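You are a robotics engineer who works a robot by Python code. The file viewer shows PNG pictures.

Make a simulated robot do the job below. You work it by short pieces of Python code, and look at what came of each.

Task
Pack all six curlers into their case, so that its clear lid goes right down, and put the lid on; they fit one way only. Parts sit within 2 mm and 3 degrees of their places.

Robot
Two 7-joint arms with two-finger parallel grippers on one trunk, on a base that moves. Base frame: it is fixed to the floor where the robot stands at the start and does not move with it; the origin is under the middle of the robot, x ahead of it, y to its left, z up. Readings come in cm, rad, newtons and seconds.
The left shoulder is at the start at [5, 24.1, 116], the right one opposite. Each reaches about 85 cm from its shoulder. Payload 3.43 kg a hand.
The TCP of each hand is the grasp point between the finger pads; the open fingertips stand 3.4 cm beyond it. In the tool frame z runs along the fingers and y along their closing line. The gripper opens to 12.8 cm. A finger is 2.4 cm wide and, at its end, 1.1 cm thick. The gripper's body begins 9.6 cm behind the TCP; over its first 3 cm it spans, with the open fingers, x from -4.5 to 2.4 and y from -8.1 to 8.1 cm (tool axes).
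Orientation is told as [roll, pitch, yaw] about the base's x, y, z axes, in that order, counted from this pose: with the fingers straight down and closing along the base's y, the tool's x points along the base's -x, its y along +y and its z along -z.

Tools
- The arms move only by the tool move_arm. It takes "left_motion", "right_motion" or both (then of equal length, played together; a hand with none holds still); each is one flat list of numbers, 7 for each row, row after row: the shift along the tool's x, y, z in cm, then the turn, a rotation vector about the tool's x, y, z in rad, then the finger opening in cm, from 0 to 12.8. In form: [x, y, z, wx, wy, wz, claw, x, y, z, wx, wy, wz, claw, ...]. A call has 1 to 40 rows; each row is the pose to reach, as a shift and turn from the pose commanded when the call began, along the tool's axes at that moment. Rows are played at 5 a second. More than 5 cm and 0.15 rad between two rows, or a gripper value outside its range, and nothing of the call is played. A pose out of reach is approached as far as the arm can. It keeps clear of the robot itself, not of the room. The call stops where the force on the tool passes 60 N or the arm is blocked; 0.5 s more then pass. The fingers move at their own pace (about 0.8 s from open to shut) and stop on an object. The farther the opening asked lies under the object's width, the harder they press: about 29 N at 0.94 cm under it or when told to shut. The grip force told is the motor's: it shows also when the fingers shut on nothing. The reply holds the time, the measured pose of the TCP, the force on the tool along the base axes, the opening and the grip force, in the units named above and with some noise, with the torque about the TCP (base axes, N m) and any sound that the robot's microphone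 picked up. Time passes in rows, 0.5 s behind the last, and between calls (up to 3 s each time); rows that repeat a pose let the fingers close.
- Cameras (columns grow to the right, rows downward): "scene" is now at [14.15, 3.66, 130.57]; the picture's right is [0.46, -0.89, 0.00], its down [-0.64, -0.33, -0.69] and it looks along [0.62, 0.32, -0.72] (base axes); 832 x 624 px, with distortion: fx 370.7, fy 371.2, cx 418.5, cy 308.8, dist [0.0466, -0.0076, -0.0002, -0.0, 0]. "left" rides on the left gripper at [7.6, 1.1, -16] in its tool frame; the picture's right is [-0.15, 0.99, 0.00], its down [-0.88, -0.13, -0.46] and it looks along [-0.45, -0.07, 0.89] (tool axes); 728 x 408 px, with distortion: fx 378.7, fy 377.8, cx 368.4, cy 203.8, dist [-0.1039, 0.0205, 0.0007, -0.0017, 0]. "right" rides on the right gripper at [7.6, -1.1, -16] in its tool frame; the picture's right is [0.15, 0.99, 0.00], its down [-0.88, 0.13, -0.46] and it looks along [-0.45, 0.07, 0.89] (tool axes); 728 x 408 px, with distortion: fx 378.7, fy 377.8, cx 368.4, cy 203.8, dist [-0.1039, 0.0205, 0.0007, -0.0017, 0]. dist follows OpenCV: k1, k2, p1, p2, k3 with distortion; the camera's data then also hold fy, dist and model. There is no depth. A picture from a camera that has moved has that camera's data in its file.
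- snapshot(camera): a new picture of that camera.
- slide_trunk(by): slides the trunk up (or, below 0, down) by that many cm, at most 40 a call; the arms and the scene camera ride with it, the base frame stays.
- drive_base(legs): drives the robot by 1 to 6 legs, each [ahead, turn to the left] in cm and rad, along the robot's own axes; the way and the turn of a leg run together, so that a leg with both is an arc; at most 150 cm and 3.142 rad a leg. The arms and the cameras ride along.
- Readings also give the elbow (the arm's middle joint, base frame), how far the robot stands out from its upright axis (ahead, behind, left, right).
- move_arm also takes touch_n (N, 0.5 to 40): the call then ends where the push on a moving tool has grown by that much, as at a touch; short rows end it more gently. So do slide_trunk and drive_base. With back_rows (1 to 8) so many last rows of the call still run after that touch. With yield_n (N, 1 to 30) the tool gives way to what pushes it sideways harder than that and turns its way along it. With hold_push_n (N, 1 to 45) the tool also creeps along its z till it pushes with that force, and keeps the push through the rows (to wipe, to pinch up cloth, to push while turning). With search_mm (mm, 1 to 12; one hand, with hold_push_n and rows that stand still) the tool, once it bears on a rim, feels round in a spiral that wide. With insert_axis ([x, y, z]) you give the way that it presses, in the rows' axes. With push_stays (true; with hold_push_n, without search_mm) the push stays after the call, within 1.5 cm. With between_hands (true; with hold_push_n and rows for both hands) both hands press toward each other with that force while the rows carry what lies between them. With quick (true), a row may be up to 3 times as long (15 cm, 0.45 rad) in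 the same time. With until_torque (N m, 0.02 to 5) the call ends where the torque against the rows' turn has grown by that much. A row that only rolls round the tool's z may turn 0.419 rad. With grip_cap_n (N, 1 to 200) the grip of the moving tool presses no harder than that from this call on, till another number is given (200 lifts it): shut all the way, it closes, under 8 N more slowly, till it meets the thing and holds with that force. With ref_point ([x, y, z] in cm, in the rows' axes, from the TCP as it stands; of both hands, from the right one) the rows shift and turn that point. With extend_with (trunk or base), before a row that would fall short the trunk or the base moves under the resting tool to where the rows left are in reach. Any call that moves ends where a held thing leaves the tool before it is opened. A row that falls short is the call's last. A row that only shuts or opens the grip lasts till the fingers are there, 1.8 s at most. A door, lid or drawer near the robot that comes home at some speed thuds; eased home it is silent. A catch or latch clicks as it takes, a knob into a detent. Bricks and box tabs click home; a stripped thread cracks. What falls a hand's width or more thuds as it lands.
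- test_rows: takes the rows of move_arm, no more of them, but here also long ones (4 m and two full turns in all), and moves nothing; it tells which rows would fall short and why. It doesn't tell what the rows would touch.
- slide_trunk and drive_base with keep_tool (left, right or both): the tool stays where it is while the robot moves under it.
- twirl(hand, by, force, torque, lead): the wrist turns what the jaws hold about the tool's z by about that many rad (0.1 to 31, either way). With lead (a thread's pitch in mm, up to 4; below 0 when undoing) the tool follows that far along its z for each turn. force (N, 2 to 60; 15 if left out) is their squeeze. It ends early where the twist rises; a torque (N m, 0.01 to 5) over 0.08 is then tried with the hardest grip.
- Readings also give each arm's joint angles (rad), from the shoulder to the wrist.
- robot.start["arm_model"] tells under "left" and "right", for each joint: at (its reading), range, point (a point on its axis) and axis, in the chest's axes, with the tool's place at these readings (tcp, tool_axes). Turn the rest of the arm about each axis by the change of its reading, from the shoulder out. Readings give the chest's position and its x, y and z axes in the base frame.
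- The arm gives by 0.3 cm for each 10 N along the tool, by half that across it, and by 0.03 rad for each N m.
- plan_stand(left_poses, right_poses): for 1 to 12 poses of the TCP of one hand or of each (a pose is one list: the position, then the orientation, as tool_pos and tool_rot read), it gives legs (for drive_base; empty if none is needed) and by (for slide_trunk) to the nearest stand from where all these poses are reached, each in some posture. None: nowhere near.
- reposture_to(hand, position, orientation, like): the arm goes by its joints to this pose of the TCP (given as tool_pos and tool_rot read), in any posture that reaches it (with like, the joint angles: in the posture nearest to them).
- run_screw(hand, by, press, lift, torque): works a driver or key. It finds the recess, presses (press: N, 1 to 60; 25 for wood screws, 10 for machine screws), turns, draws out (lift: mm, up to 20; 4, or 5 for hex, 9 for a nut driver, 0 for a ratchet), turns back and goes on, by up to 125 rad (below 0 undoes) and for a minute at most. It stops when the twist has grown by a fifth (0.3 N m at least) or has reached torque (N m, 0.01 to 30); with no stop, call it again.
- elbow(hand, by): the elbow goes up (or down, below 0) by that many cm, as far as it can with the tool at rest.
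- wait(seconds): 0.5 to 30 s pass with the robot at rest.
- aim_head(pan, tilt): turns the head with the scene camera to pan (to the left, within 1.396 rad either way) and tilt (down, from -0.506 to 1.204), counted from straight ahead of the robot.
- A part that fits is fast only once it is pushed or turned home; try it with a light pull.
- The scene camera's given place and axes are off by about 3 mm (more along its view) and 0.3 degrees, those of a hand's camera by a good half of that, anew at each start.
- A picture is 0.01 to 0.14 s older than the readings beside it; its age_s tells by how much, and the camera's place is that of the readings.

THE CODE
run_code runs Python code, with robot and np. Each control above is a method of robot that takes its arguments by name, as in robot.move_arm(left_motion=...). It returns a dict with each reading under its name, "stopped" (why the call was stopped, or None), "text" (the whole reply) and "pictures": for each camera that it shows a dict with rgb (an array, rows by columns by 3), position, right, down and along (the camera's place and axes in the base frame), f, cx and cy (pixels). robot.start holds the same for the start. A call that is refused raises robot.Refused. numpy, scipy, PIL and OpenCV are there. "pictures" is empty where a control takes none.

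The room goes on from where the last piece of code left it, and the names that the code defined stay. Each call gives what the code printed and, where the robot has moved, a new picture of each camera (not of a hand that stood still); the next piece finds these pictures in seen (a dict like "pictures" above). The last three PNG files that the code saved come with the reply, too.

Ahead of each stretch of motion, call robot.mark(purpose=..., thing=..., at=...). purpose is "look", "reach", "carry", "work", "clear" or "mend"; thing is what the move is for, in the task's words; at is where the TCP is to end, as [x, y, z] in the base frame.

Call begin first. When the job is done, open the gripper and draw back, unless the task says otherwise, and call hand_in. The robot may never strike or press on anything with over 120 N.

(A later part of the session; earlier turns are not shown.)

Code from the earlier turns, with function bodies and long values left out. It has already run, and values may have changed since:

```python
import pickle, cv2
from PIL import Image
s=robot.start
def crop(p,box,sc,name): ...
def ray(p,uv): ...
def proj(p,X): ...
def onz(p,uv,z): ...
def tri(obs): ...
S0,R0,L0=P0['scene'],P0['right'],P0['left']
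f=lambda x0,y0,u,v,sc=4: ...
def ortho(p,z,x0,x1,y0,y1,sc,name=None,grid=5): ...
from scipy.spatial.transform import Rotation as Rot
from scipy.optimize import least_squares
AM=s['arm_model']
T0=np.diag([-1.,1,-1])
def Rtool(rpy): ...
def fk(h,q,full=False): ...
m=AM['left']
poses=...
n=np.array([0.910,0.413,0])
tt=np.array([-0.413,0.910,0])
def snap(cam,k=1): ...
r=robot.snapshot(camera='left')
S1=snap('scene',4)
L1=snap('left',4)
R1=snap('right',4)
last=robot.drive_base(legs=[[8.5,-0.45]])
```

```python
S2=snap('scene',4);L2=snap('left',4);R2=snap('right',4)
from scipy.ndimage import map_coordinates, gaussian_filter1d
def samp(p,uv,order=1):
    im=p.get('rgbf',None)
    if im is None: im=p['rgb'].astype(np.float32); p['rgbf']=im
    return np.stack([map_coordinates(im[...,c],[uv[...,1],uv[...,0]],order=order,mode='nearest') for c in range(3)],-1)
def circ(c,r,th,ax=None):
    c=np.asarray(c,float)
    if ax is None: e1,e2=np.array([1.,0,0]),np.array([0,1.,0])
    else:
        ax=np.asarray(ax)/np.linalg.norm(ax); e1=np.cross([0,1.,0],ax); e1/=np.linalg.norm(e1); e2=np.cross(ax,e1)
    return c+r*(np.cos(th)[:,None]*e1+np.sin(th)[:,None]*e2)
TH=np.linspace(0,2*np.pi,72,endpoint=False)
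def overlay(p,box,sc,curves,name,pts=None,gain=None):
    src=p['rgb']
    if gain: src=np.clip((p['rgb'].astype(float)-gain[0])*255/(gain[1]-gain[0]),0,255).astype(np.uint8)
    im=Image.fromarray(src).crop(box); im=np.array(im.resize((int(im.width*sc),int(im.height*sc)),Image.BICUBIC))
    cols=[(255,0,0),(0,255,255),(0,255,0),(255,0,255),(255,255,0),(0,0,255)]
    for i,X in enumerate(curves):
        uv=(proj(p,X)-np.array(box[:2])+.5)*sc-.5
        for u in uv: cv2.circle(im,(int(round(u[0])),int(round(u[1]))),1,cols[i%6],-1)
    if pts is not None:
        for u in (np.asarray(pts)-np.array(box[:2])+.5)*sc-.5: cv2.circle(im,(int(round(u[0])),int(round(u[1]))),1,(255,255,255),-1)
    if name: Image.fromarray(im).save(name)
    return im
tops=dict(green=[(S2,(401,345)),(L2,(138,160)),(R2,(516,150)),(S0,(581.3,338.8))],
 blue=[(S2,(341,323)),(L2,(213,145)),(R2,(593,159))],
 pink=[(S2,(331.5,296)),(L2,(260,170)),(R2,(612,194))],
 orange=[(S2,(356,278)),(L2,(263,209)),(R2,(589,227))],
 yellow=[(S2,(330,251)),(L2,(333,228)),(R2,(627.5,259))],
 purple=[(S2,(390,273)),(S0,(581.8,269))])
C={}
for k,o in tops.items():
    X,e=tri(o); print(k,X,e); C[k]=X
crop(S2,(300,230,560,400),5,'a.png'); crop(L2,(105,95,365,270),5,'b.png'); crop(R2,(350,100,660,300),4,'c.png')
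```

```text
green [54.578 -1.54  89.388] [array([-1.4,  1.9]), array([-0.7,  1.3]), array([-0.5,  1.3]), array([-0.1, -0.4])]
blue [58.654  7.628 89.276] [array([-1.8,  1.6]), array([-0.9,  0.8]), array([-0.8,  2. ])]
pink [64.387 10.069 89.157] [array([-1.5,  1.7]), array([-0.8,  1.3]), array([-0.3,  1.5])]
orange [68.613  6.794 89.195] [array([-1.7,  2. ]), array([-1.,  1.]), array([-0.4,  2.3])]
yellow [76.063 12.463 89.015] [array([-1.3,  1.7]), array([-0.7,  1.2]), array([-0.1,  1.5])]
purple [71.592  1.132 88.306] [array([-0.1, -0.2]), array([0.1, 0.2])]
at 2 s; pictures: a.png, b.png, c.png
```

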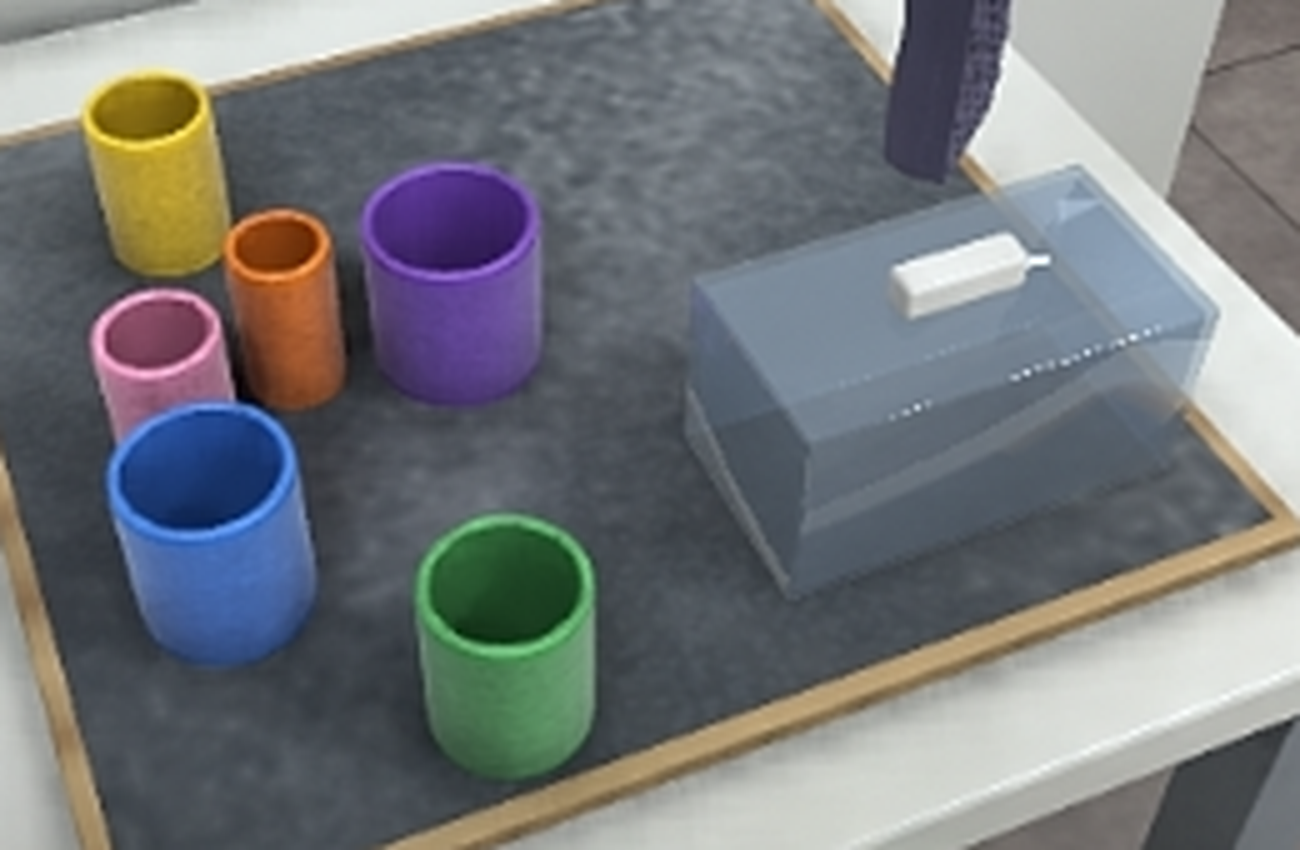

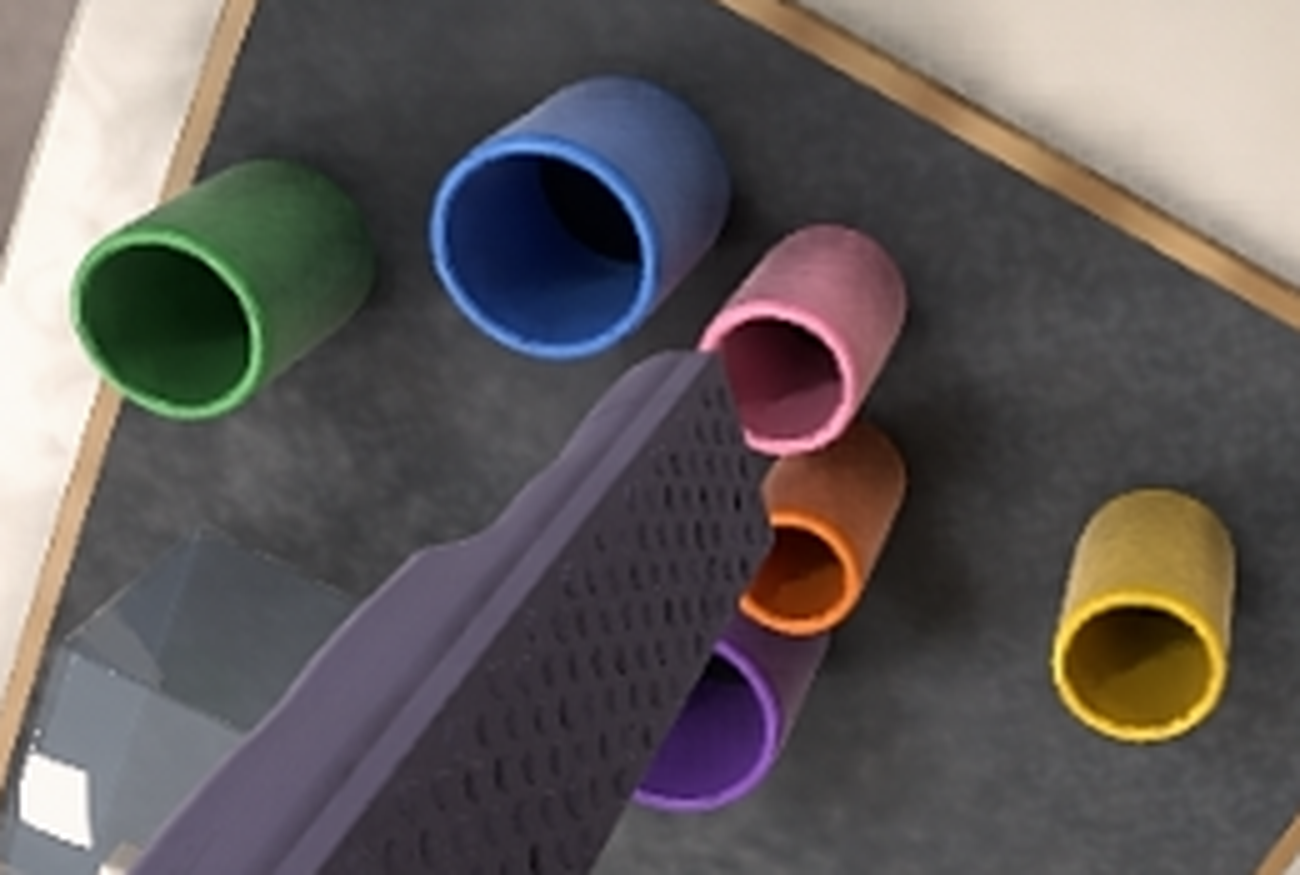

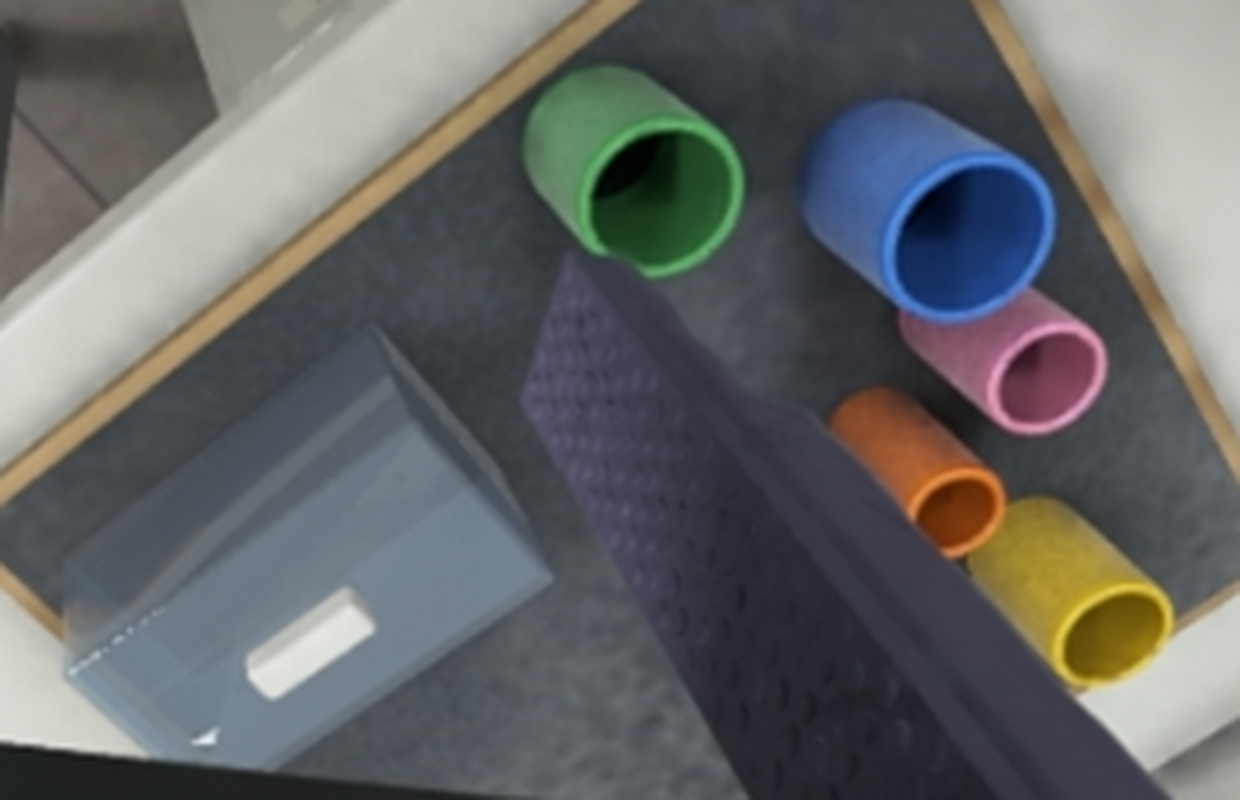

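```python
CAL={'scene':np.zeros(6),'left':np.zeros(6),'right':np.zeros(6)}
for p,c in [(S0,'scene'),(S1,'scene'),(S2,'scene'),(L0,'left'),(L1,'left'),(L2,'left'),(R0,'right'),(R1,'right'),(R2,'right')]: p['cam']=c
def cal(p,c=None):
    c=CAL[p['cam']] if c is None else c
    M=np.c_[p['right'],p['down'],p['along']]; U,_,V=np.linalg.svd(M); M=U@V
    q=dict(p); q['position']=p['position']+M@c[:3]; M2=M@Rot.from_rotvec(c[3:]).as_matrix()
    q['right'],q['down'],q['along']=M2.T; return q
HUE=dict(green=125,blue=217,pink=333,orange=22,yellow=48,purple=272)
def hue_ok(rgb,k,tol=16,smin=.18):
    h=cv2.cvtColor((rgb/255).astype(np.float32).reshape(-1,1,3),cv2.COLOR_RGB2HSV).reshape(-1,3)
    return (np.abs((h[:,0]-HUE[k]+180)%360-180)<(11 if k in('orange','yellow') else tol))&(h[:,1]>smin)
def edge(p,uv,nr,w,mode):
    t=np.arange(-w-1,w+1.01,.1); pr=samp(p,uv[:,None,:]+t[None,:,None]*nr[:,None,:])
    g=gaussian_filter1d(pr,4,axis=1,order=1)*10
    if mode=='abs': sc=np.linalg.norm(g,axis=2)
    elif mode=='up': sc=g.sum(2)/1.7
    elif mode=='down': sc=-g.sum(2)/1.7
    elif mode=='ridge': sc=-gaussian_filter1d(pr.mean(2),7,axis=1,order=2,truncate=6)*100
    elif mode=='valley': sc=gaussian_filter1d(pr.mean(2),7,axis=1,order=2,truncate=6)*100
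    sc=sc[:,10:-10]; t=t[10:-10]; i=sc.argmax(1); ok=(i>0)&(i<len(t)-1)
    return uv+t[i][:,None]*nr, sc.max(1)*ok
def tube_pts(q,kind,a,c,r,wall,H,ax=np.array([0,0,1.])):
    # c: centre of the top
    if kind=='in': return circ(c-ax*.05,r-wall,a,ax)
    if kind=='out': return circ(c-ax*.05,r,a,ax)
    if kind=='bot': return circ(c-ax*(H-.05),r,a,ax)
    d=q['position']-c; d=d-ax*(d@ax); D=np.linalg.norm(d); d/=D; e=np.cross(ax,d); cs=min(r/D,1); sn=np.sqrt(1-cs*cs)*(1 if kind=='s1' else -1)
    return c+r*(cs*d+sn*e)-a[:,None]*H*ax
def tube_meas(p,k,c,r,wall,H,w=2,off=(0,0),ax=np.array([0,0,1.]),kinds=('in','out','bot','s1','s2'),thr=6,mask=None):
    q=cal(p); out=[]; d=q['position']-c; a0=np.arctan2(d[1],d[0]); D=np.hypot(d[0],d[1]); half=np.arccos(min(r/D,1))
    for kind in kinds:
        if kind in('bot','s1','s2') and half<.4: continue
        a={'in':TH,'out':a0+np.linspace(half,2*np.pi-half,40),'bot':a0+np.linspace(-half,half,24)}.get(kind,np.linspace(.08,.92,16))
        uv=proj(q,tube_pts(q,kind,a,c,r,wall,H,ax)); tg=proj(q,tube_pts(q,kind,a+1e-3,c,r,wall,H,ax))-uv
        nr=np.c_[tg[:,1],-tg[:,0]]; nr/=np.linalg.norm(nr,axis=1,keepdims=True)
        o=proj(q,tube_pts(q,kind,a,c,r+.01,wall,H,ax))-uv; nr*=np.sign((o*nr).sum(1))[:,None]
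        uv=uv+off
        m,sc=edge(p,uv,nr,w,'up' if kind=='in' else 'abs')
        ok=(sc>thr)&hue_ok(samp(p,m-1.2*nr),k)&(m[:,0]>2)&(m[:,1]>2)&(m[:,0]<p['rgb'].shape[1]-3)&(m[:,1]<p['rgb'].shape[0]-3)
        if kind=='in': ok&=hue_ok(samp(p,m+1*nr),k)
        else: ok&=~hue_ok(samp(p,m+3*nr),k,smin=.35)
        if mask is not None: ok&=mask(m)
        if ok.sum(): out.append((p,k,kind,a[ok],m[ok],nr[ok]))
    return out
names=['orange','pink','yellow','green','blue','purple']
RAD=dict(orange=1.6,pink=1.85,yellow=2.1,green=2.4,blue=2.65,purple=2.9)
C['purple']=np.array([70.2,1.1,89.2])
for k in names: C[k][2]=89.2
WALL=.3;HH=6.6
tops['purple'].append((L2,(242,240))); tops['green']+= [(L1,(43.5,263.3)),(R1,(318.8,221))]; tops['blue']+=[(R1,(384,255.8))]
for k,uv in dict(yellow=(263,136),pink=(245,292),orange=(344,258),blue=(263,399)).items(): tops[k].append((S1,f(460,200,*uv)))
def bundle(M):
    global WALL,HH
    cams=['scene','left','right']
    x0=np.r_[np.concatenate([CAL[c] for c in cams]),np.concatenate([np.r_[C[k][:2],RAD[k]] for k in names]),C['green'][2],WALL,HH]
    def res(x):
        o=[]; qs={}
        for p,k,kind,a,m,nr in M:
            if id(p) not in qs: j=cams.index(p['cam']); qs[id(p)]=cal(p,x[6*j:6*j+6])
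            q=qs[id(p)]; i=18+3*names.index(k)
            o.append(((proj(q,tube_pts(q,kind,a,np.r_[x[i:i+2],x[-3]],x[i+2],x[-2],x[-1]))-m)*nr).sum(1))
        r=np.concatenate(o); res.r=r; r=np.sign(r)*np.sqrt(np.log1p((r/.4)**2))*.4
        sg=np.r_[[.3]*3,[.005]*3,[.17]*3,[.003]*3,[.17]*3,[.003]*3]
        return np.r_[r,x[:18]/sg*1.5]
    x=least_squares(res,x0,x_scale='jac').x; res(x)
    for j,c in enumerate(cams): CAL[c]=x[6*j:6*j+6]
    for i,k in enumerate(names): C[k]=np.r_[x[18+3*i:20+3*i],x[-3]]; RAD[k]=x[20+3*i]
    WALL,HH=x[-2:]; print('med res',np.median(np.abs(res.r)),len(res.r))
M=[]
for k in names:
    for p,uv in tops[k]: M+=tube_meas(p,k,C[k],RAD[k],WALL,HH,2,np.array(uv)-proj(cal(p),C[k])[0])
bundle(M)
for it in range(2):
    M=[]
    for k in names:
        for p,uv in tops[k]: M+=tube_meas(p,k,C[k],RAD[k],WALL,HH,1.5)
    bundle(M)
print(CAL,WALL,HH)
for k in names: print(k,C[k],2*RAD[k])
overlay(cal(L2),(105,95,365,270),5,[circ(C[k],RAD[k],TH) for k in names],'a.png',np.concatenate([m[4] for m in M if m[0] is L2]));
```

```text
med res 0.19955021337901918 3467
med res 0.1720720440919223 3527
med res 0.19442765994322878 3535
{'scene': array([-0.255,  0.384,  0.014,  0.001,  0.001, -0.002]), 'left': array([0.005, 0.024, 0.116, 0.002, 0.001, 0.001]), 'right': array([-0.055,  0.08 , -0.163, -0.   ,  0.001, -0.001])} 0.3729838551365988 6.136293219866234
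orange [68.64   6.959 89.049] 3.5329391239501753
pink [64.37  10.202 89.049] 4.042298598325566
yellow [75.888 12.664 89.049] 4.56106754521336
green [54.526 -1.444 89.049] 5.047389716712353
blue [58.663  7.807 89.049] 5.539555034010795
purple [70.048  1.257 89.049] 6.025377878693205
at 2 s; pictures: a.png
```

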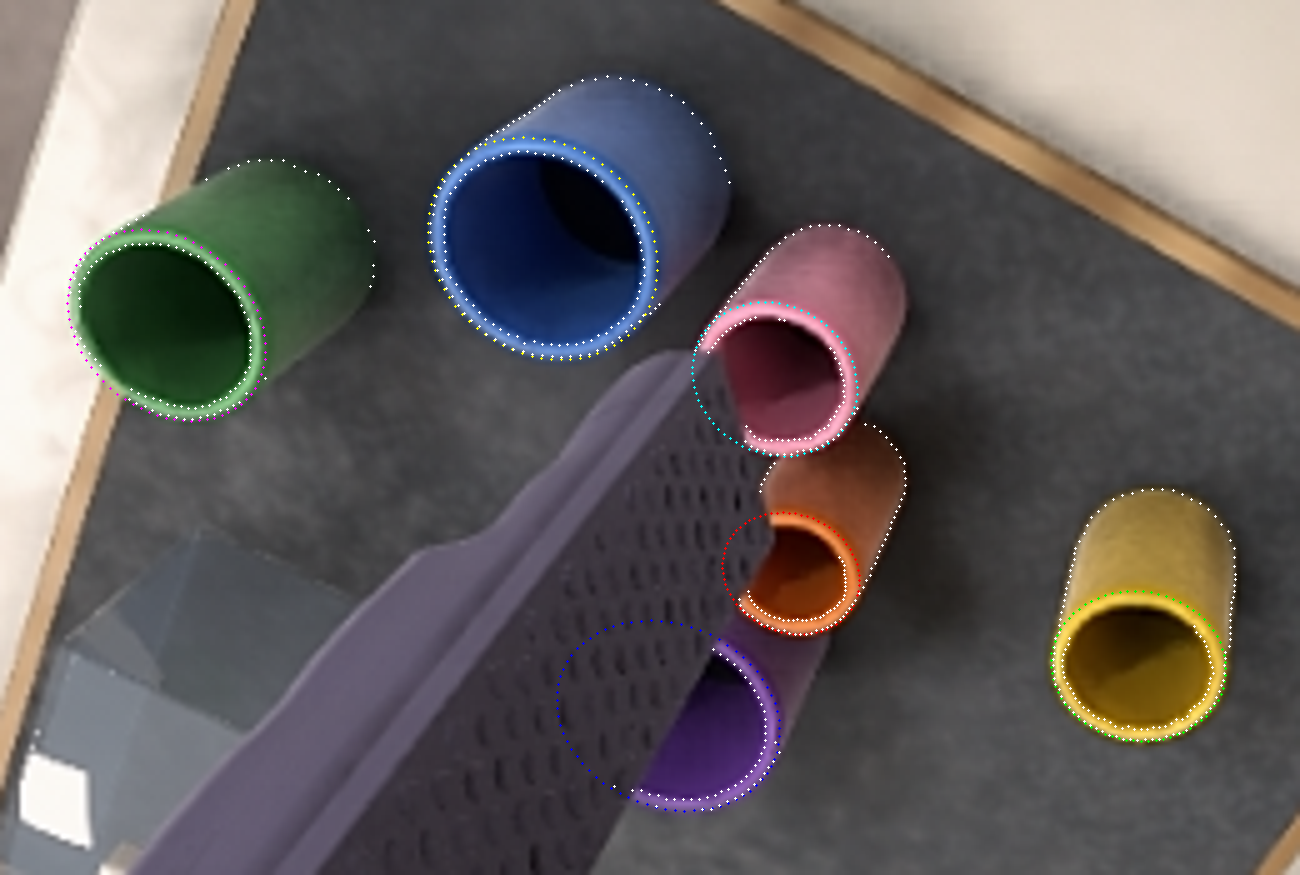

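```python
def ring_meas(p,c,r,w,mode='ridge',thr=3,a=None,mask=None):
    q=cal(p); a=TH if a is None else a
    uv=proj(q,circ(c,r,a)); tg=proj(q,circ(c,r,a+1e-3))-uv
    nr=np.c_[tg[:,1],-tg[:,0]]; nr/=np.linalg.norm(nr,axis=1,keepdims=True)
    nr*=np.sign(((proj(q,circ(c,r+.01,a))-uv)*nr).sum(1))[:,None]
    m,sc=edge(p,uv,nr,w,mode)
    ok=(sc>thr)&(m[:,0]>2)&(m[:,1]>2)&(m[:,0]<p['rgb'].shape[1]-3)&(m[:,1]<p['rgb'].shape[0]-3)
    if mask is not None: ok&=mask(m)
    return (p,a[ok],m[ok],nr[ok])
def ring_fit(Ms,c,r,fz=False,fr=False):
    qs=[cal(m[0]) for m in Ms]
    def res(x):
        o=[((proj(q,circ(x[:3],x[3],a))-m)*nr).sum(1) for q,(p,a,m,nr) in zip(qs,Ms)]
        return np.r_[np.concatenate(o),(x[2]-c[2])*(1e3 if fz else 1e-3),(x[3]-r)*(1e3 if fr else 1e-3)]
    z=least_squares(res,np.r_[c,r],loss='cauchy',f_scale=.4); return z.x[:3],z.x[3],np.median(np.abs(z.fun[:-2])),len(z.fun)-2
X,e=tri([(cal(S1),f(70,290,702,290,8)),(cal(L1),f(370,0,513,55,8))]); print(X,e)
cB,rB=X,3.05
for w in (3,2,1.5):
    cB,rB,e,nn=ring_fit([ring_meas(p,cB,rB,w) for p in (S1,L1)],cB,rB); print('B',cB,rB,e,nn)
cA,rA=onz(cal(S1),f(70,290,353,283,8),cB[2])[0],3.3
for w in (3,2,1.5):
    cA,rA,e,nn=ring_fit([ring_meas(p,cA,rA,w) for p in (S1,L1)],cA,rA); print('A',cA,rA,e,nn)
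print(np.linalg.norm(cA-cB),np.degrees(np.arctan2(*(cA-cB)[1::-1])))
overlay(cal(S1),(70,290,220,380),8,[circ(cA,rA,TH),circ(cB,rB,TH),circ(cB-[0,0,2.4],rB-.1,TH)],'a.png');
def clearance(k,yaw,others,margin=.5):
    ex=np.array([np.cos(yaw),np.sin(yaw)]);ey=np.array([-np.sin(yaw),np.cos(yaw)]); best=99
    for o in others:
        d=C[o][:2]-C[k][:2]; x=abs(d@ex); y=abs(d@ey)
        dx=max(x-1.2,0); dy=max(RAD[k]-y,y-(RAD[k]+margin+1.3),0)
        best=min(best,np.hypot(dx,dy)-RAD[o])
    return best
ys=np.arange(-120,31,10); print(ys)
for i,k in enumerate(names[:-1]): print(k,np.round([clearance(k,np.radians(y),names[i+1:]) for y in ys],1))
```

```text
[30.07  58.34  85.273] [array([ 0.2, -0.1]), array([ 0.1, -0.3])]
B [30.215 58.486 85.152] 3.0898032835738025 0.13900122395219022 112
B [30.214 58.486 85.153] 3.0897365577093217 0.15080077148237217 112
B [30.213 58.488 85.152] 3.089175070493066 0.12122594768976419 112
A [27.377 64.812 85.063] 3.329075444759674 0.10914048597996984 81
A [27.38  64.822 85.058] 3.3346805691439867 0.09176306062420127 81
A [27.379 64.822 85.06 ] 3.3337953021482183 0.0998969525945908 82
6.9398569091347815 114.10647253287273
[-120 -110 -100  -90  -80  -70  -60  -50  -40  -30  -20  -10    0   10   20   30]
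orange [-0.3 -0.4 -0.3  0.1  0.7  1.3  1.4  1.1  0.5 -0.1 -0.6 -0.9 -0.9 -0.7 -0.7 -0.9]
pink [ 1.   0.3 -0.2 -0.5 -0.5 -0.4 -0.5 -0.6 -0.4  0.   0.6  1.2  1.7  2.1  2.5  2.3]
yellow [8.7 8.5 8.  7.3 6.7 6.2 5.8 5.6 5.6 5.7 5.6 5.5 5.7 6.  6.4 7. ]
green [6.2 6.3 5.9 5.3 4.5 3.9 3.4 3.  2.9 3.  3.  2.9 3.  3.3 3.8 4.4]
blue [5.6 5.4 5.4 5.7 6.1 6.7 7.3 8.1 8.7 9.2 8.7 8.1 7.4 6.7 6.1 5.7]
at 2 s; pictures: a.png
```

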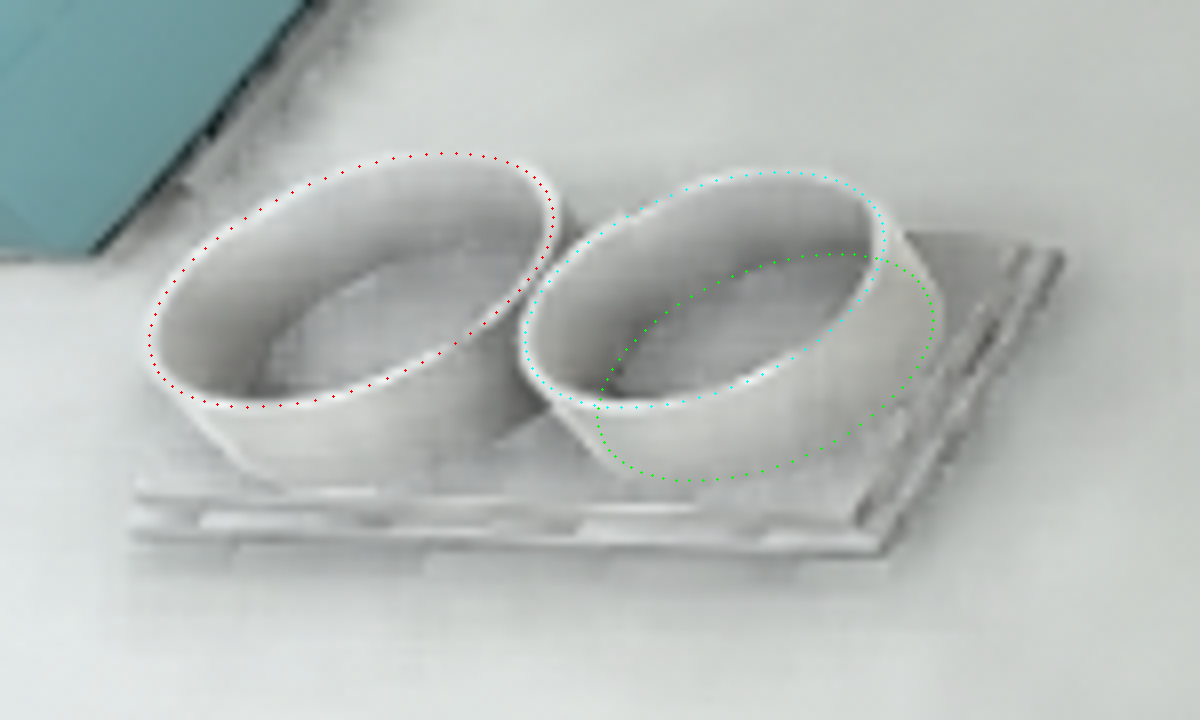

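```python
YAW=np.radians(-65.9)
def Rz(y): return Rtool([0,0,y])
def pose(h='left',r=None):
    r=last if r is None else r
    return np.array(r[h+'_tool_pos'],float),Rtool(r[h+'_tool_rot'])
def camrel(r,p):
    P,R=pose('left',r); M=np.c_[p['right'],p['down'],p['along']]
    return R.T@(p['position']-P), Rot.from_matrix(R.T@M).as_rotvec()
print(camrel(s,L1),camrel(last,L2))
def path(way,blend=4,vmax=4.2,acc=1.3,nmin=3):
    way=[np.array(w,float) for w in way]; pts=[way[0]]
    for i in range(1,len(way)-1):
        a,b,c=way[i-1:i+2]; la,lc=np.linalg.norm(a-b),np.linalg.norm(c-b)
        bl=blend[i-1] if hasattr(blend,'__len__') else (blend,blend)
        A=b+(a-b)/la*min(bl[0],la*(1 if i==1 else .5)); Cc=b+(c-b)/lc*min(bl[1],lc*(1 if i==len(way)-2 else .5))
        for t in np.linspace(0,1,20): pts.append((1-t)**2*A+2*t*(1-t)*b+t*t*Cc)
    pts.append(way[-1]); pts=np.array(pts); sl=np.r_[0,np.cumsum(np.linalg.norm(np.diff(pts,axis=0),axis=1))]; Lg=sl[-1]
    n=nmin
    while True:
        i=np.arange(n); v=np.minimum(np.minimum((i+.5)*acc,(n-i-.5)*acc),vmax)
        if v.sum()>=Lg: break
        n+=1
    u=np.cumsum(v)/v.sum()
    return np.stack([np.interp(u*Lg,sl,pts[:,j]) for j in range(3)],1),u
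def rows(base,pts,u,Rg,w0,w1):
    P,R=base; rv=Rot.from_matrix(R.T@Rg).as_rotvec()
    return np.c_[(pts-P)@R,u[:,None]*rv,w0+(w1-w0)*u]
fl=lambda a:[float(x) for x in np.asarray(a).ravel()]
ZG=89.65
b=pose()
for k in ['orange','yellow']:
    pts=np.array([np.r_[C[k][:2],95],np.r_[C[k][:2],ZG],np.r_[C[k][:2],98.5],np.r_[cA[:2],98.5],np.r_[cA[:2],89.5],np.r_[cA[:2],98.5],[66,-15.4,101],[66,-15.4,93]])
    print(robot.test_rows(left_motion=fl(rows(b,pts,np.ones(len(pts)),Rz(YAW),5,5)))['text'])
print(robot.test_rows(right_motion=[-3,-26.6,0,0,0,0,12.8])['text'])
```

```text
(array([  7.608,   1.075, -15.84 ]), array([-0.351, -0.407,  1.681])) (array([  7.584,   1.249, -15.791]), array([-0.352, -0.407,  1.682]))
left hand would fall short: row 4, 5, 6, 7 (row 4: joint 2, 6 at its end (1 is at the shoulder); short by 14.3 cm and 0.0 rad; another posture of the arm reaches the last pose; with extend_with the robot looks for a place from which the rows are in reach)
left hand would fall short: row 4, 5, 6, 7 (row 4: joint 2, 6 at its end (1 is at the shoulder); short by 9.0 cm and 0.0 rad; another posture of the arm reaches the last pose; with extend_with the robot looks for a place from which the rows are in reach)
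every row is in reach
at 2 s; pictures: scene
```

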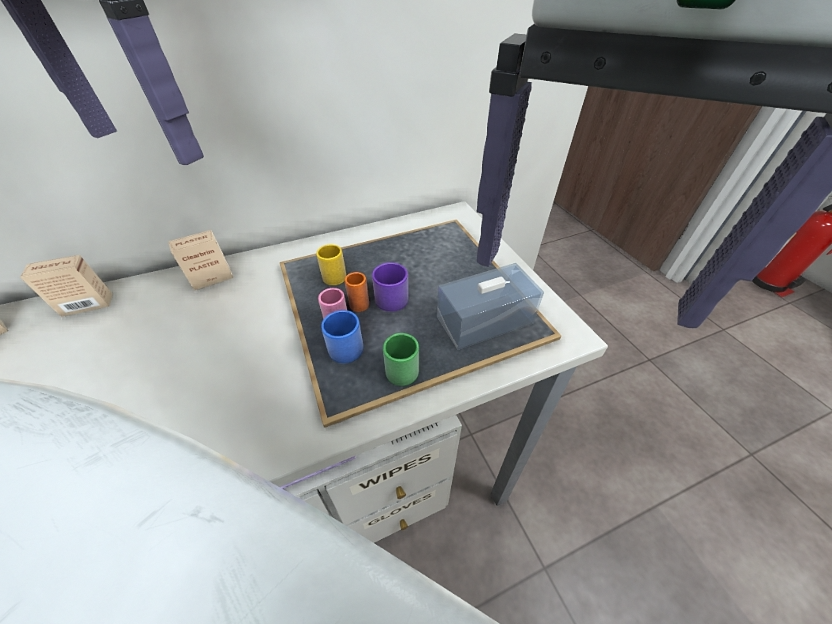

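```python
def chest(r=None):
    r=last if r is None else r
    return np.array(r['chest position']),np.array(r['chest axes']).T
for r_,p in [(s,L1),(last,L2)]:
    cp,cR=chest(r_); P,R=fk('left',r_['left_joint angles']); print(cp+cR@P,r_['left_tool_pos'],(cR@R).T@(p['position']-cp-cR@P))
for r_,p in [(s,R1),(last,R2)]:
    P,R=pose('right',r_); print(R.T@(p['position']-P))
RNG=np.array(AM['left']['range'])
def ik_sw(Pc,Rc,sw,q0):
    def res(q):
        P,R,pts=fk('left',q,True); S,E,W=pts[1],pts[3],pts[5]; a=(W-S)/np.linalg.norm(W-S); up=np.array([0,0,1.])-a*a[2]; up/=np.linalg.norm(up); out=np.cross(up,a)
        return np.r_[(P-Pc)/30,Rot.from_matrix(R@Rc.T).as_rotvec(),np.arctan2((E-S)@up,(E-S)@out)-sw]
    z=least_squares(res,q0); return z.x,z.cost,fk('left',z.x,True)[2][3]
cp,cR=chest()
for dz in (0,-5,5):
  for nm,X in [('caseA hi',np.r_[cA[:2],97]),('caseA lo',np.r_[cA[:2],89.5]),('mid',[52,38,98]),('orange',[68.6,7,89.6]),('green',[54.5,-1.4,89.6]),('lid',[66,-15.4,93])]:
    q=np.array(last['left_joint angles']); print(dz,nm)
    for sw in (45,30,15,0,-15,-30):
        q,c_,E=ik_sw(cR.T@(np.array(X)-cp-[0,0,dz]),cR.T@Rz(YAW),np.radians(sw),q)
        mg=np.minimum(q-RNG[:,0],RNG[:,1]-q)
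        if dz==0 or nm[:4]=='case': print('   ',sw,q.round(2),'margin',mg.min().round(2),mg.argmin()+1,'elbow',(cp+cR@E+[0,0,dz]).round(0),'' if c_<1e-8 else 'FAIL')
```

```text
[ 37.523  49.913 115.763] [37.6, 49.88, 115.78] [  7.563   1.049 -15.841]
[ 63.945  26.481 115.885] [63.79, 26.44, 115.87] [  7.7     1.177 -15.777]
[  7.539  -1.146 -15.872]
[  7.444  -1.178 -15.849]
0 caseA hi
    45 [ 0.91  2.64 -1.79  1.49  2.26 -1.14 -2.07] margin -0.08 2 elbow [ 12.  42. 132.] 
    30 [ 1.1   2.67 -1.69  1.49  2.03 -1.3  -1.97] margin -0.1 2 elbow [  9.  42. 128.] 
    15 [ 1.3   2.68 -1.58  1.49  1.83 -1.46 -1.91] margin -0.12 2 elbow [  7.  43. 123.] 
    0 [ 1.49  2.67 -1.47  1.49  1.64 -1.64 -1.88] margin -0.11 2 elbow [  6.  43. 118.] 
    -15 [ 1.69  2.65 -1.36  1.49  1.45 -1.82 -1.88] margin -0.08 2 elbow [  7.  44. 113.] 
    -30 [ 1.88  2.6  -1.27  1.49  1.24 -2.   -1.93] margin -0.04 2 elbow [  9.  44. 109.] 
0 caseA lo
    45 [ 1.04  2.56 -1.93  1.49  2.16 -1.01 -2.02] margin 0.0 2 elbow [ 12.  44. 128.] 
    30 [ 1.23  2.62 -1.84  1.49  1.92 -1.17 -1.93] margin -0.05 2 elbow [  9.  44. 124.] 
    15 [ 1.43  2.65 -1.74  1.49  1.72 -1.35 -1.88] margin -0.09 2 elbow [  7.  44. 119.] 
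    0 [ 1.62  2.67 -1.64  1.49  1.53 -1.53 -1.87] margin -0.11 2 elbow [  6.  43. 115.] 
    -15 [ 1.82  2.68 -1.53  1.49  1.34 -1.7  -1.9 ] margin -0.11 2 elbow [  7.  43. 110.] 
    -30 [ 2.01  2.66 -1.42  1.49  1.13 -1.88 -1.96] margin -0.09 2 elbow [  9.  43. 105.] 
0 mid
    45 [ 0.43  2.4  -0.94  2.03  2.18 -1.02 -0.97] margin 0.17 2 elbow [ 26.  41. 136.] 
    30 [ 0.69  2.27 -0.98  2.03  1.99 -1.22 -0.85] margin 0.29 2 elbow [ 24.  45. 131.] 
    15 [ 1.    2.16 -1.09  2.03  1.84 -1.43 -0.77] margin 0.41 2 elbow [ 24.  47. 125.] 
    0 [ 1.39  2.08 -1.28  2.03  1.71 -1.65 -0.73] margin 0.36 6 elbow [ 24.  49. 119.] 
    -15 [ 1.86  2.04 -1.55  2.03  1.58 -1.88 -0.71] margin 0.13 6 elbow [ 25.  48. 113.] 
    -30 [ 2.33  2.07 -1.82  2.03  1.44 -2.1  -0.72] margin -0.09 6 elbow [ 27.  47. 107.] 
0 orange
    45 [-0.96  2.45  0.48  1.54  2.14 -1.   -0.28] margin 0.12 2 elbow [ 51.  26. 129.] 
    30 [-1.11  2.3   0.78  1.54  1.91 -1.16 -0.19] margin 0.05 1 elbow [ 51.  29. 124.] 
    15 [-1.34  2.2   1.15  1.54  1.71 -1.34 -0.14] margin -0.19 1 elbow [ 51.  31. 120.] 
    0 [-1.65  2.16  1.6   1.54  1.53 -1.53 -0.13] margin -0.5 1 elbow [ 51.  31. 115.] 
    -15 [-1.95  2.21  2.03  1.54  1.34 -1.71 -0.16] margin -0.8 1 elbow [ 51.  31. 109.] 
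    -30 [-2.18  2.31  2.4   1.54  1.14 -1.89 -0.22] margin -1.03 1 elbow [ 50.  29. 105.] 
0 green
    45 [-0.89  2.59  0.59  1.99  1.98 -0.88  0.3 ] margin -0.02 2 elbow [ 50.  22. 132.] 
    30 [-1.06  2.43  0.84  1.99  1.79 -1.09  0.38] margin 0.09 1 elbow [ 52.  25. 127.] 
    15 [-1.32  2.31  1.17  1.99  1.64 -1.31  0.42] margin -0.16 1 elbow [ 52.  28. 121.] 
    0 [-1.64  2.26  1.56  1.99  1.51 -1.53  0.42] margin -0.49 1 elbow [ 52.  29. 115.] 
    -15 [-1.96  2.3   1.95  1.99  1.36 -1.75  0.39] margin -0.81 1 elbow [ 52.  28. 108.] 
    -30 [-2.22  2.42  2.29  1.99  1.21 -1.96  0.32] margin -1.07 1 elbow [ 50.  26. 102.] 
0 lid
    45 [-1.18  2.95  0.79  1.11  2.28 -1.19 -0.07] margin -0.39 2 elbow [ 51.   9. 127.] 
    30 [-1.29  2.87  1.04  1.11  2.03 -1.31  0.01] margin -0.3 2 elbow [ 53.  11. 124.] 
    15 [-1.42  2.82  1.3   1.11  1.8  -1.44  0.06] margin -0.27 1 elbow [ 54.  12. 120.] 
    0 [-1.56  2.8   1.57  1.11  1.58 -1.58  0.08] margin -0.41 1 elbow [ 54.  12. 116.] 
    -15 [-1.7   2.82  1.84  1.11  1.35 -1.72  0.06] margin -0.55 1 elbow [ 54.  12. 113.] 
    -30 [-1.83  2.87  2.11  1.11  1.12 -1.85  0.01] margin -0.68 1 elbow [ 53.  11. 109.] 
-5 caseA hi
    45 [ 0.84  2.68 -1.71  1.45  2.32 -1.25 -2.11] margin -0.12 2 elbow [ 12.  40. 129.] 
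    30 [ 1.02  2.7  -1.59  1.45  2.1  -1.39 -2.  ] margin -0.13 2 elbow [  9.  41. 125.] 
    15 [ 1.21  2.69 -1.48  1.45  1.9  -1.55 -1.93] margin -0.13 2 elbow [  7.  42. 121.] 
    0 [ 1.4   2.67 -1.36  1.45  1.71 -1.72 -1.89] margin -0.1 2 elbow [  7.  43. 116.] 
    -15 [ 1.59  2.62 -1.25  1.45  1.51 -1.89 -1.88] margin -0.06 2 elbow [  8.  44. 111.] 
    -30 [ 1.78  2.56 -1.15  1.45  1.31 -2.07 -1.91] margin -0.06 6 elbow [  9.  45. 107.] 
-5 caseA lo
    45 [ 0.95  2.62 -1.84  1.5   2.22 -1.1  -2.06] margin -0.05 2 elbow [ 12.  42. 126.] 
    30 [ 1.14  2.65 -1.74  1.5   2.   -1.25 -1.96] margin -0.09 2 elbow [  9.  43. 122.] 
    15 [ 1.34  2.67 -1.63  1.5   1.79 -1.42 -1.9 ] margin -0.11 2 elbow [  7.  43. 117.] 
    0 [ 1.53  2.67 -1.53  1.5   1.6  -1.6  -1.87] margin -0.11 2 elbow [  6.  43. 112.] 
    -15 [ 1.73  2.66 -1.42  1.5   1.41 -1.78 -1.89] margin -0.09 2 elbow [  7.  44. 107.] 
    -30 [ 1.93  2.62 -1.32  1.5   1.2  -1.96 -1.94] margin -0.06 2 elbow [  9.  44. 102.] 
-5 mid
-5 orange
-5 green
-5 lid
5 caseA hi
    45 [ 0.99  2.59 -1.88  1.5   2.19 -1.05 -2.04] margin -0.02 2 elbow [ 12.  43. 134.] 
    30 [ 1.19  2.63 -1.79  1.5   1.96 -1.21 -1.94] margin -0.07 2 elbow [  9.  43. 130.] 
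    15 [ 1.38  2.66 -1.69  1.5   1.76 -1.38 -1.89] margin -0.1 2 elbow [  7.  43. 126.] 
    0 [ 1.58  2.67 -1.58  1.5   1.56 -1.56 -1.87] margin -0.11 2 elbow [  6.  43. 121.] 
    -15 [ 1.78  2.67 -1.47  1.5   1.37 -1.74 -1.89] margin -0.1 2 elbow [  7.  43. 116.] 
    -30 [ 1.97  2.64 -1.37  1.5   1.17 -1.92 -1.95] margin -0.08 2 elbow [  9.  43. 111.] 
5 caseA lo
    45 [ 1.14  2.5  -2.04  1.46  2.09 -0.93 -2.  ] margin 0.06 2 elbow [ 12.  45. 130.] 
    30 [ 1.33  2.57 -1.95  1.46  1.86 -1.1  -1.92] margin -0.01 2 elbow [  9.  45. 126.] 
    15 [ 1.52  2.63 -1.85  1.46  1.65 -1.27 -1.88] margin -0.06 2 elbow [  7.  44. 122.] 
    0 [ 1.71  2.67 -1.74  1.46  1.46 -1.45 -1.88] margin -0.1 2 elbow [  7.  43. 117.] 
    -15 [ 1.9   2.69 -1.63  1.46  1.27 -1.62 -1.92] margin -0.12 2 elbow [  7.  43. 112.] 
    -30 [ 2.09  2.69 -1.52  1.46  1.06 -1.79 -1.99] margin -0.12 2 elbow [  9.  42. 108.] 
5 mid
5 orange
5 green
5 lid
at 2 s; pictures: none, as the robot has not moved
```

```python
import time
def emu(pts,d,turn,dz,yaw=YAW):
    cp,cR=chest(); c2=cp+cR@[d,0,dz]; R2_=cR@Rot.from_rotvec([0,0,turn]).as_matrix()
    P=(np.array(pts,float)-c2)@R2_@cR.T+cp
    return robot.test_rows(left_motion=fl(rows(pose(),P,np.ones(len(P)),Rz(yaw-turn),5,5)))['text']
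def cyc(k,c): 
    x=C[k][:2]; return [np.r_[x,96],np.r_[x,89.6],np.r_[x,98],np.r_[c[:2],97.5],np.r_[c[:2],89.5],np.r_[c[:2],96]]
for d,turn,dz in [(0,0,0),(0,0,6),(0,.15,0),(0,.15,5),(3,.2,0),(3,.2,5),(4,.1,0),(4,.1,5)]:
    t0=time.time(); print(d,turn,dz,emu(cyc('orange',cB)+cyc('green',cA),d,turn,dz)[:170],round(time.time()-t0,1))
```

```text
0 0 0 left hand would fall short: row 4, 5, 6, 7, 10, 11, 12 (row 4: joint 2, 6 at its end (1 is at the shoulder); short by 10.9 cm and 0.0 rad; another posture of the arm reac 1.8
0 0 6 left hand would fall short: row 7, 10 (row 7: joint 4, 6 at its end (1 is at the shoulder); short by 34.5 cm and 0.0 rad; another posture of the arm reaches the last pose 1.4
0 0.15 0 left hand would fall short: row 2, 4, 8, 10 (row 2: joint 1, 2 at its end (1 is at the shoulder); short by 1.6 cm and 0.0 rad; another posture of the arm reaches the last 0.7
0 0.15 5 left hand would fall short: row 2, 3, 7, 8, 9 (row 2: joint 1, 2 at its end (1 is at the shoulder); short by 6.5 cm and 0.0 rad; another posture of the arm reaches the la 0.7
3 0.2 0 left hand would fall short: row 2, 4, 8, 9, 10 (row 2: joint 1, 2 at its end (1 is at the shoulder); short by 0.9 cm and 0.0 rad; another posture of the arm reaches the l 0.8
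3 0.2 5 left hand would fall short: row 2, 3, 7, 8, 9 (row 2: joint 1, 2 at its end (1 is at the shoulder); short by 5.4 cm and 0.0 rad; another posture of the arm reaches the la 0.8
4 0.1 0 left hand would fall short: row 4, 5, 6, 7, 8, 10, 11, 12 (row 4: joint 2, 6 at its end (1 is at the shoulder); short by 6.3 cm and 0.0 rad; another posture of the arm re 2.4
4 0.1 5 left hand would fall short: row 7, 8, 10 (row 7: joint 4, 6 at its end (1 is at the shoulder); short by 37.4 cm and 0.0 rad; another posture of the arm reaches the last p 1.6
at 2 s; pictures: scene
```

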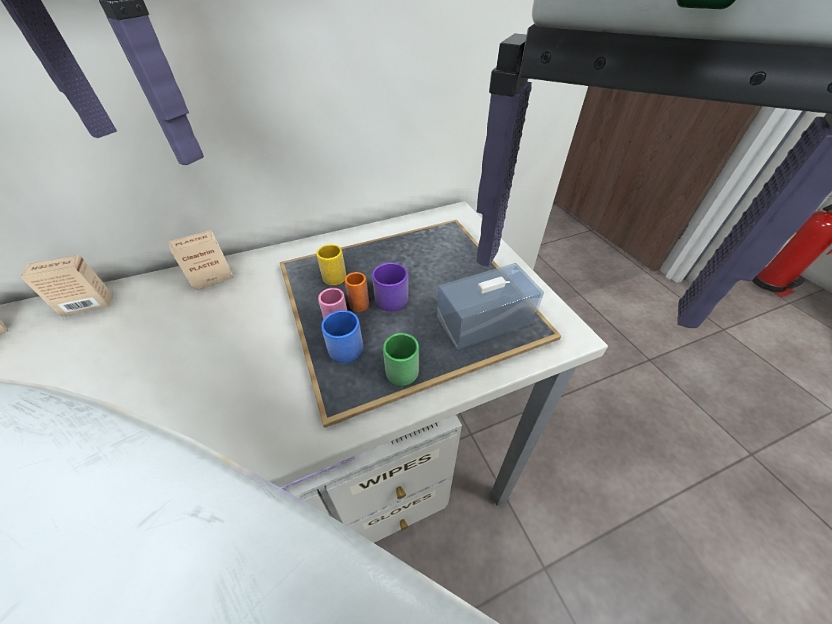

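```python
def emu(pts,cx,cy,hd,dz,yaw=YAW):
    cp,cR=chest(); h0=np.arctan2(cR[1,0],cR[0,0]); c2=np.array([cx,cy,cp[2]+dz]); R2_=Rot.from_rotvec([0,0,hd]).as_matrix()
    P=(np.array(pts,float)-c2)@R2_@cR.T+cp
    return robot.test_rows(left_motion=fl(rows(pose(),P,np.ones(len(P)),Rz(yaw-(hd-h0)),5,5)))['text']
seq=cyc('purple',cA)+cyc('green',cA)+cyc('yellow',cB)[:2]
for sh in [(25,13),(26,10),(26,8),(28,8)]:
  for hd in (-.6,-.52,-.45,-.38):
    c_=np.array(sh)-Rot.from_rotvec([0,0,hd]).as_matrix()[:2,:2]@[5,24.1]
    for dz in (0,6):
        try: t_=emu(seq[:-3],*c_,hd,dz)
        except robot.Refused as e: t_=str(e)
        print(sh,c_.round(1),hd,dz,t_.replace('left hand would fall short','').replace(' (1 is at the shoulder)','')[:90])
```

```text
(25, 13) [ 7.3 -4.1] -0.6 0 : row 4, 5, 6, 7, 10, 11 (row 4: joint 2, 6 at its end; short by 28.0 cm and 0.0 rad; anot
(25, 13) [ 7.3 -4.1] -0.6 6 : row 7, 10 (row 7: joint 4, 6 at its end; short by 28.6 cm and 0.0 rad; another posture o
(25, 13) [ 8.7 -5.4] -0.52 0 : row 4, 5, 6, 7, 10, 11 (row 4: joint 2, 6 at its end; short by 22.8 cm and 0.0 rad; anot
(25, 13) [ 8.7 -5.4] -0.52 6 : row 7, 10 (row 7: joint 4 at its end; short by 28.6 cm and 0.0 rad; another posture of t
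(25, 13) [10.  -6.5] -0.45 0 : row 4, 7, 8, 9, 10 (row 4: joint 2, 6 at its end; short by 15.6 cm and 0.0 rad; another 
(25, 13) [10.  -6.5] -0.45 6 : row 7, 10 (row 7: joint 4 at its end; short by 28.6 cm and 0.0 rad; another posture of t
(25, 13) [11.4 -7.5] -0.38 0 : row 7, 10 (row 7: joint 2, 6 at its end; short by 63.3 cm and 0.0 rad; another posture o
(25, 13) [11.4 -7.5] -0.38 6 : row 7, 10 (row 7: joint 4 at its end; short by 28.8 cm and 0.0 rad; another posture of t
(26, 10) [ 8.3 -7.1] -0.6 0 : row 4, 5, 6, 7, 10, 11 (row 4: joint 2, 6 at its end; short by 29.8 cm and 0.0 rad; anot
(26, 10) [ 8.3 -7.1] -0.6 6 : row 7, 10 (row 7: joint 4 at its end; short by 23.9 cm and 0.0 rad; another posture of t
(26, 10) [ 9.7 -8.4] -0.52 0 : row 4, 5, 6, 7, 10, 11 (row 4: joint 2, 6 at its end; short by 23.8 cm and 0.0 rad; anot
(26, 10) [ 9.7 -8.4] -0.52 6 : row 7, 10 (row 7: joint 4, 6 at its end; short by 24.0 cm and 0.0 rad; another posture o
(26, 10) [11.  -9.5] -0.45 0 : row 7, 8, 9, 10 (row 7: joint 2, 6 at its end; short by 64.6 cm and 0.0 rad; another pos
(26, 10) [11.  -9.5] -0.45 6 : row 7, 10 (row 7: joint 4 at its end; short by 24.0 cm and 0.0 rad; another posture of t
(26, 10) [ 12.4 -10.5] -0.38 0 : row 7, 10 (row 7: joint 2, 6 at its end; short by 59.7 cm and 0.0 rad; another posture o
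(26, 10) [ 12.4 -10.5] -0.38 6 : row 7, 10 (row 7: joint 4 at its end; short by 24.0 cm and 0.0 rad; another posture of t
(26, 8) [ 8.3 -9.1] -0.6 0 : row 4, 5, 6, 7, 10, 11 (row 4: joint 2, 6 at its end; short by 29.4 cm and 0.0 rad; anot
(26, 8) [ 8.3 -9.1] -0.6 6 every row is in reach
(26, 8) [  9.7 -10.4] -0.52 0 : row 4, 7, 8, 9, 10 (row 4: joint 2, 6 at its end; short by 20.4 cm and 0.0 rad; another 
(26, 8) [  9.7 -10.4] -0.52 6 every row is in reach
(26, 8) [ 11.  -11.5] -0.45 0 : row 7, 8, 9, 10 (row 7: joint 2, 6 at its end; short by 61.3 cm and 0.0 rad; another pos
(26, 8) [ 11.  -11.5] -0.45 6 every row is in reach
(26, 8) [ 12.4 -12.5] -0.38 0 : row 7, 8, 9, 10 (row 7: joint 2, 5 at its end; short by 54.4 cm and 0.0 rad; another pos
(26, 8) [ 12.4 -12.5] -0.38 6 every row is in reach
(28, 8) [10.3 -9.1] -0.6 0 : row 4, 5, 6, 7, 10, 11 (row 4: joint 2, 6 at its end; short by 33.3 cm and 0.0 rad; anot
(28, 8) [10.3 -9.1] -0.6 6 : row 7, 10 (row 7: joint 4, 6 at its end; short by 26.3 cm and 0.0 rad; another posture o
(28, 8) [ 11.7 -10.4] -0.52 0 : row 4, 5, 6, 7, 10, 11 (row 4: joint 2, 6 at its end; short by 28.3 cm and 0.0 rad; anot
(28, 8) [ 11.7 -10.4] -0.52 6 : row 7, 10 (row 7: joint 4, 6 at its end; short by 26.3 cm and 0.0 rad; another posture o
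(28, 8) [ 13.  -11.5] -0.45 0 : row 7, 8, 9, 10 (row 7: joint 2, 6 at its end; short by 63.9 cm and 0.0 rad; another pos
(28, 8) [ 13.  -11.5] -0.45 6 : row 7, 10 (row 7: joint 4, 6 at its end; short by 26.3 cm and 0.0 rad; another posture o
(28, 8) [ 14.4 -12.5] -0.38 0 : row 7, 8, 9, 10 (row 7: joint 2, 6 at its end; short by 59.7 cm and 0.0 rad; another pos
(28, 8) [ 14.4 -12.5] -0.38 6 : row 7, 10 (row 7: joint 4, 6 at its end; short by 26.3 cm and 0.0 rad; another posture o
at 2 s; pictures: scene
```

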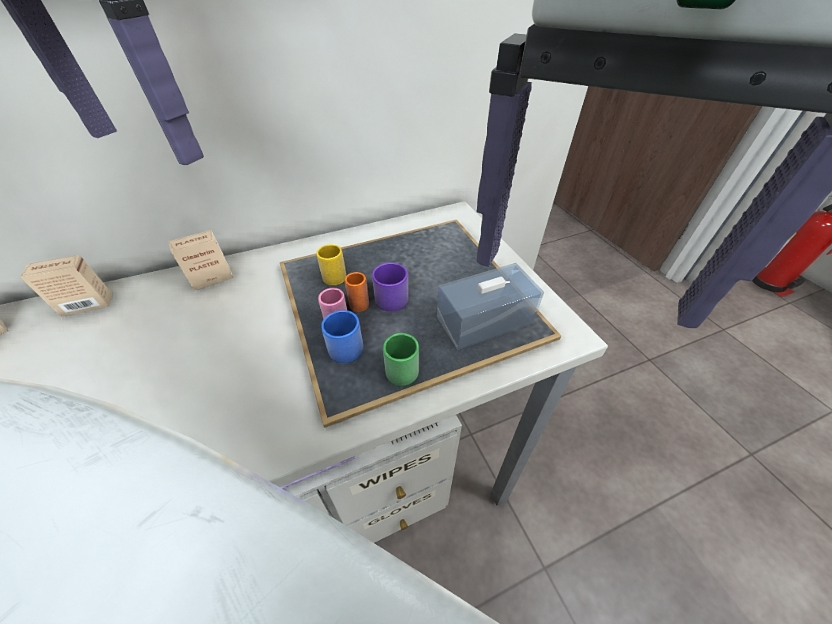

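```python
def arc(a,b,sh,n=3,bulge=0):
    a=np.array(a,float);b=np.array(b,float); sh=np.array(sh,float)
    ra,rb=np.linalg.norm(a[:2]-sh),np.linalg.norm(b[:2]-sh); ta,tb=np.arctan2(*(a[:2]-sh)[::-1]),np.arctan2(*(b[:2]-sh)[::-1])
    out=[]
    for u in np.linspace(0,1,n+2)[1:-1]:
        r_=ra+(rb-ra)*u+bulge*4*u*(1-u); t=ta+(tb-ta)*u; out.append(np.r_[sh+r_*np.array([np.cos(t),np.sin(t)]),a[2]+(b[2]-a[2])*u])
    return out
def seq2(k1,c1,k2,c2,sh,bulge):
    a=cyc(k1,c1); b=cyc(k2,c2)
    return a[:3]+arc(a[2],a[3],sh,4,bulge)+a[3:]+arc(a[5],b[0],sh,4,bulge)+b[:3]+arc(b[2],b[3],sh,4,bulge)+b[3:5]
for d,turn in [(0,0),(0,.07),(4,0),(4,.08)]:
    c_=(cp+cR@[d,0,0])[:2]; hd=-.4535+turn; sh=c_+Rot.from_rotvec([0,0,hd]).as_matrix()[:2,:2]@[5,24.1]
    for dz in (3,6.5):
      for bulge in (0,-8):
        try: t_=emu(seq2('purple',cA,'green',cA,sh,bulge),*c_,hd,dz)
        except robot.Refused as e: t_=str(e)
        print(d,turn,dz,bulge,t_.replace('left hand would fall short','').replace(' (1 is at the shoulder)','')[:110])
```

```text
0 0 3 0 every row is in reach
0 0 3 -8 every row is in reach
0 0 6.5 0 : row 2 (row 2: joint 1, 2 at its end; short by 3.3 cm and 0.0 rad; another posture of the arm reaches the las
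0 0 6.5 -8 : row 2 (row 2: joint 1, 2 at its end; short by 3.3 cm and 0.0 rad; another posture of the arm reaches the las
0 0.07 3 0 : row 1, 2, 3 (row 1: joint 1, 2 at its end; short by 0.8 cm and 0.017 rad; another posture of the arm reaches
0 0.07 3 -8 : row 1, 2, 3 (row 1: joint 1, 2 at its end; short by 0.8 cm and 0.017 rad; another posture of the arm reaches
0 0.07 6.5 0 : row 1, 2, 3 (row 1: joint 1, 2 at its end; short by 2.1 cm and 0.035 rad; another posture of the arm reaches
0 0.07 6.5 -8 : row 1, 2, 3, 16 (row 1: joint 1, 2 at its end; short by 2.1 cm and 0.035 rad; another posture of the arm rea
4 0 3 0 every row is in reach
4 0 3 -8 every row is in reach
4 0 6.5 0 every row is in reach
4 0 6.5 -8 every row is in reach
4 0.08 3 0 : row 2 (row 2: joint 1, 2 at its end; short by 0.6 cm and 0.0 rad; another posture of the arm reaches the las
4 0.08 3 -8 : row 2 (row 2: joint 1, 2 at its end; short by 0.6 cm and 0.0 rad; another posture of the arm reaches the las
4 0.08 6.5 0 : row 2 (row 2: joint 1, 2 at its end; short by 4.1 cm and 0.0 rad; another posture of the arm reaches the las
4 0.08 6.5 -8 : row 2, 16 (row 2: joint 1, 2 at its end; short by 4.1 cm and 0.0 rad; another posture of the arm reaches the
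at 2 s; pictures: scene
```

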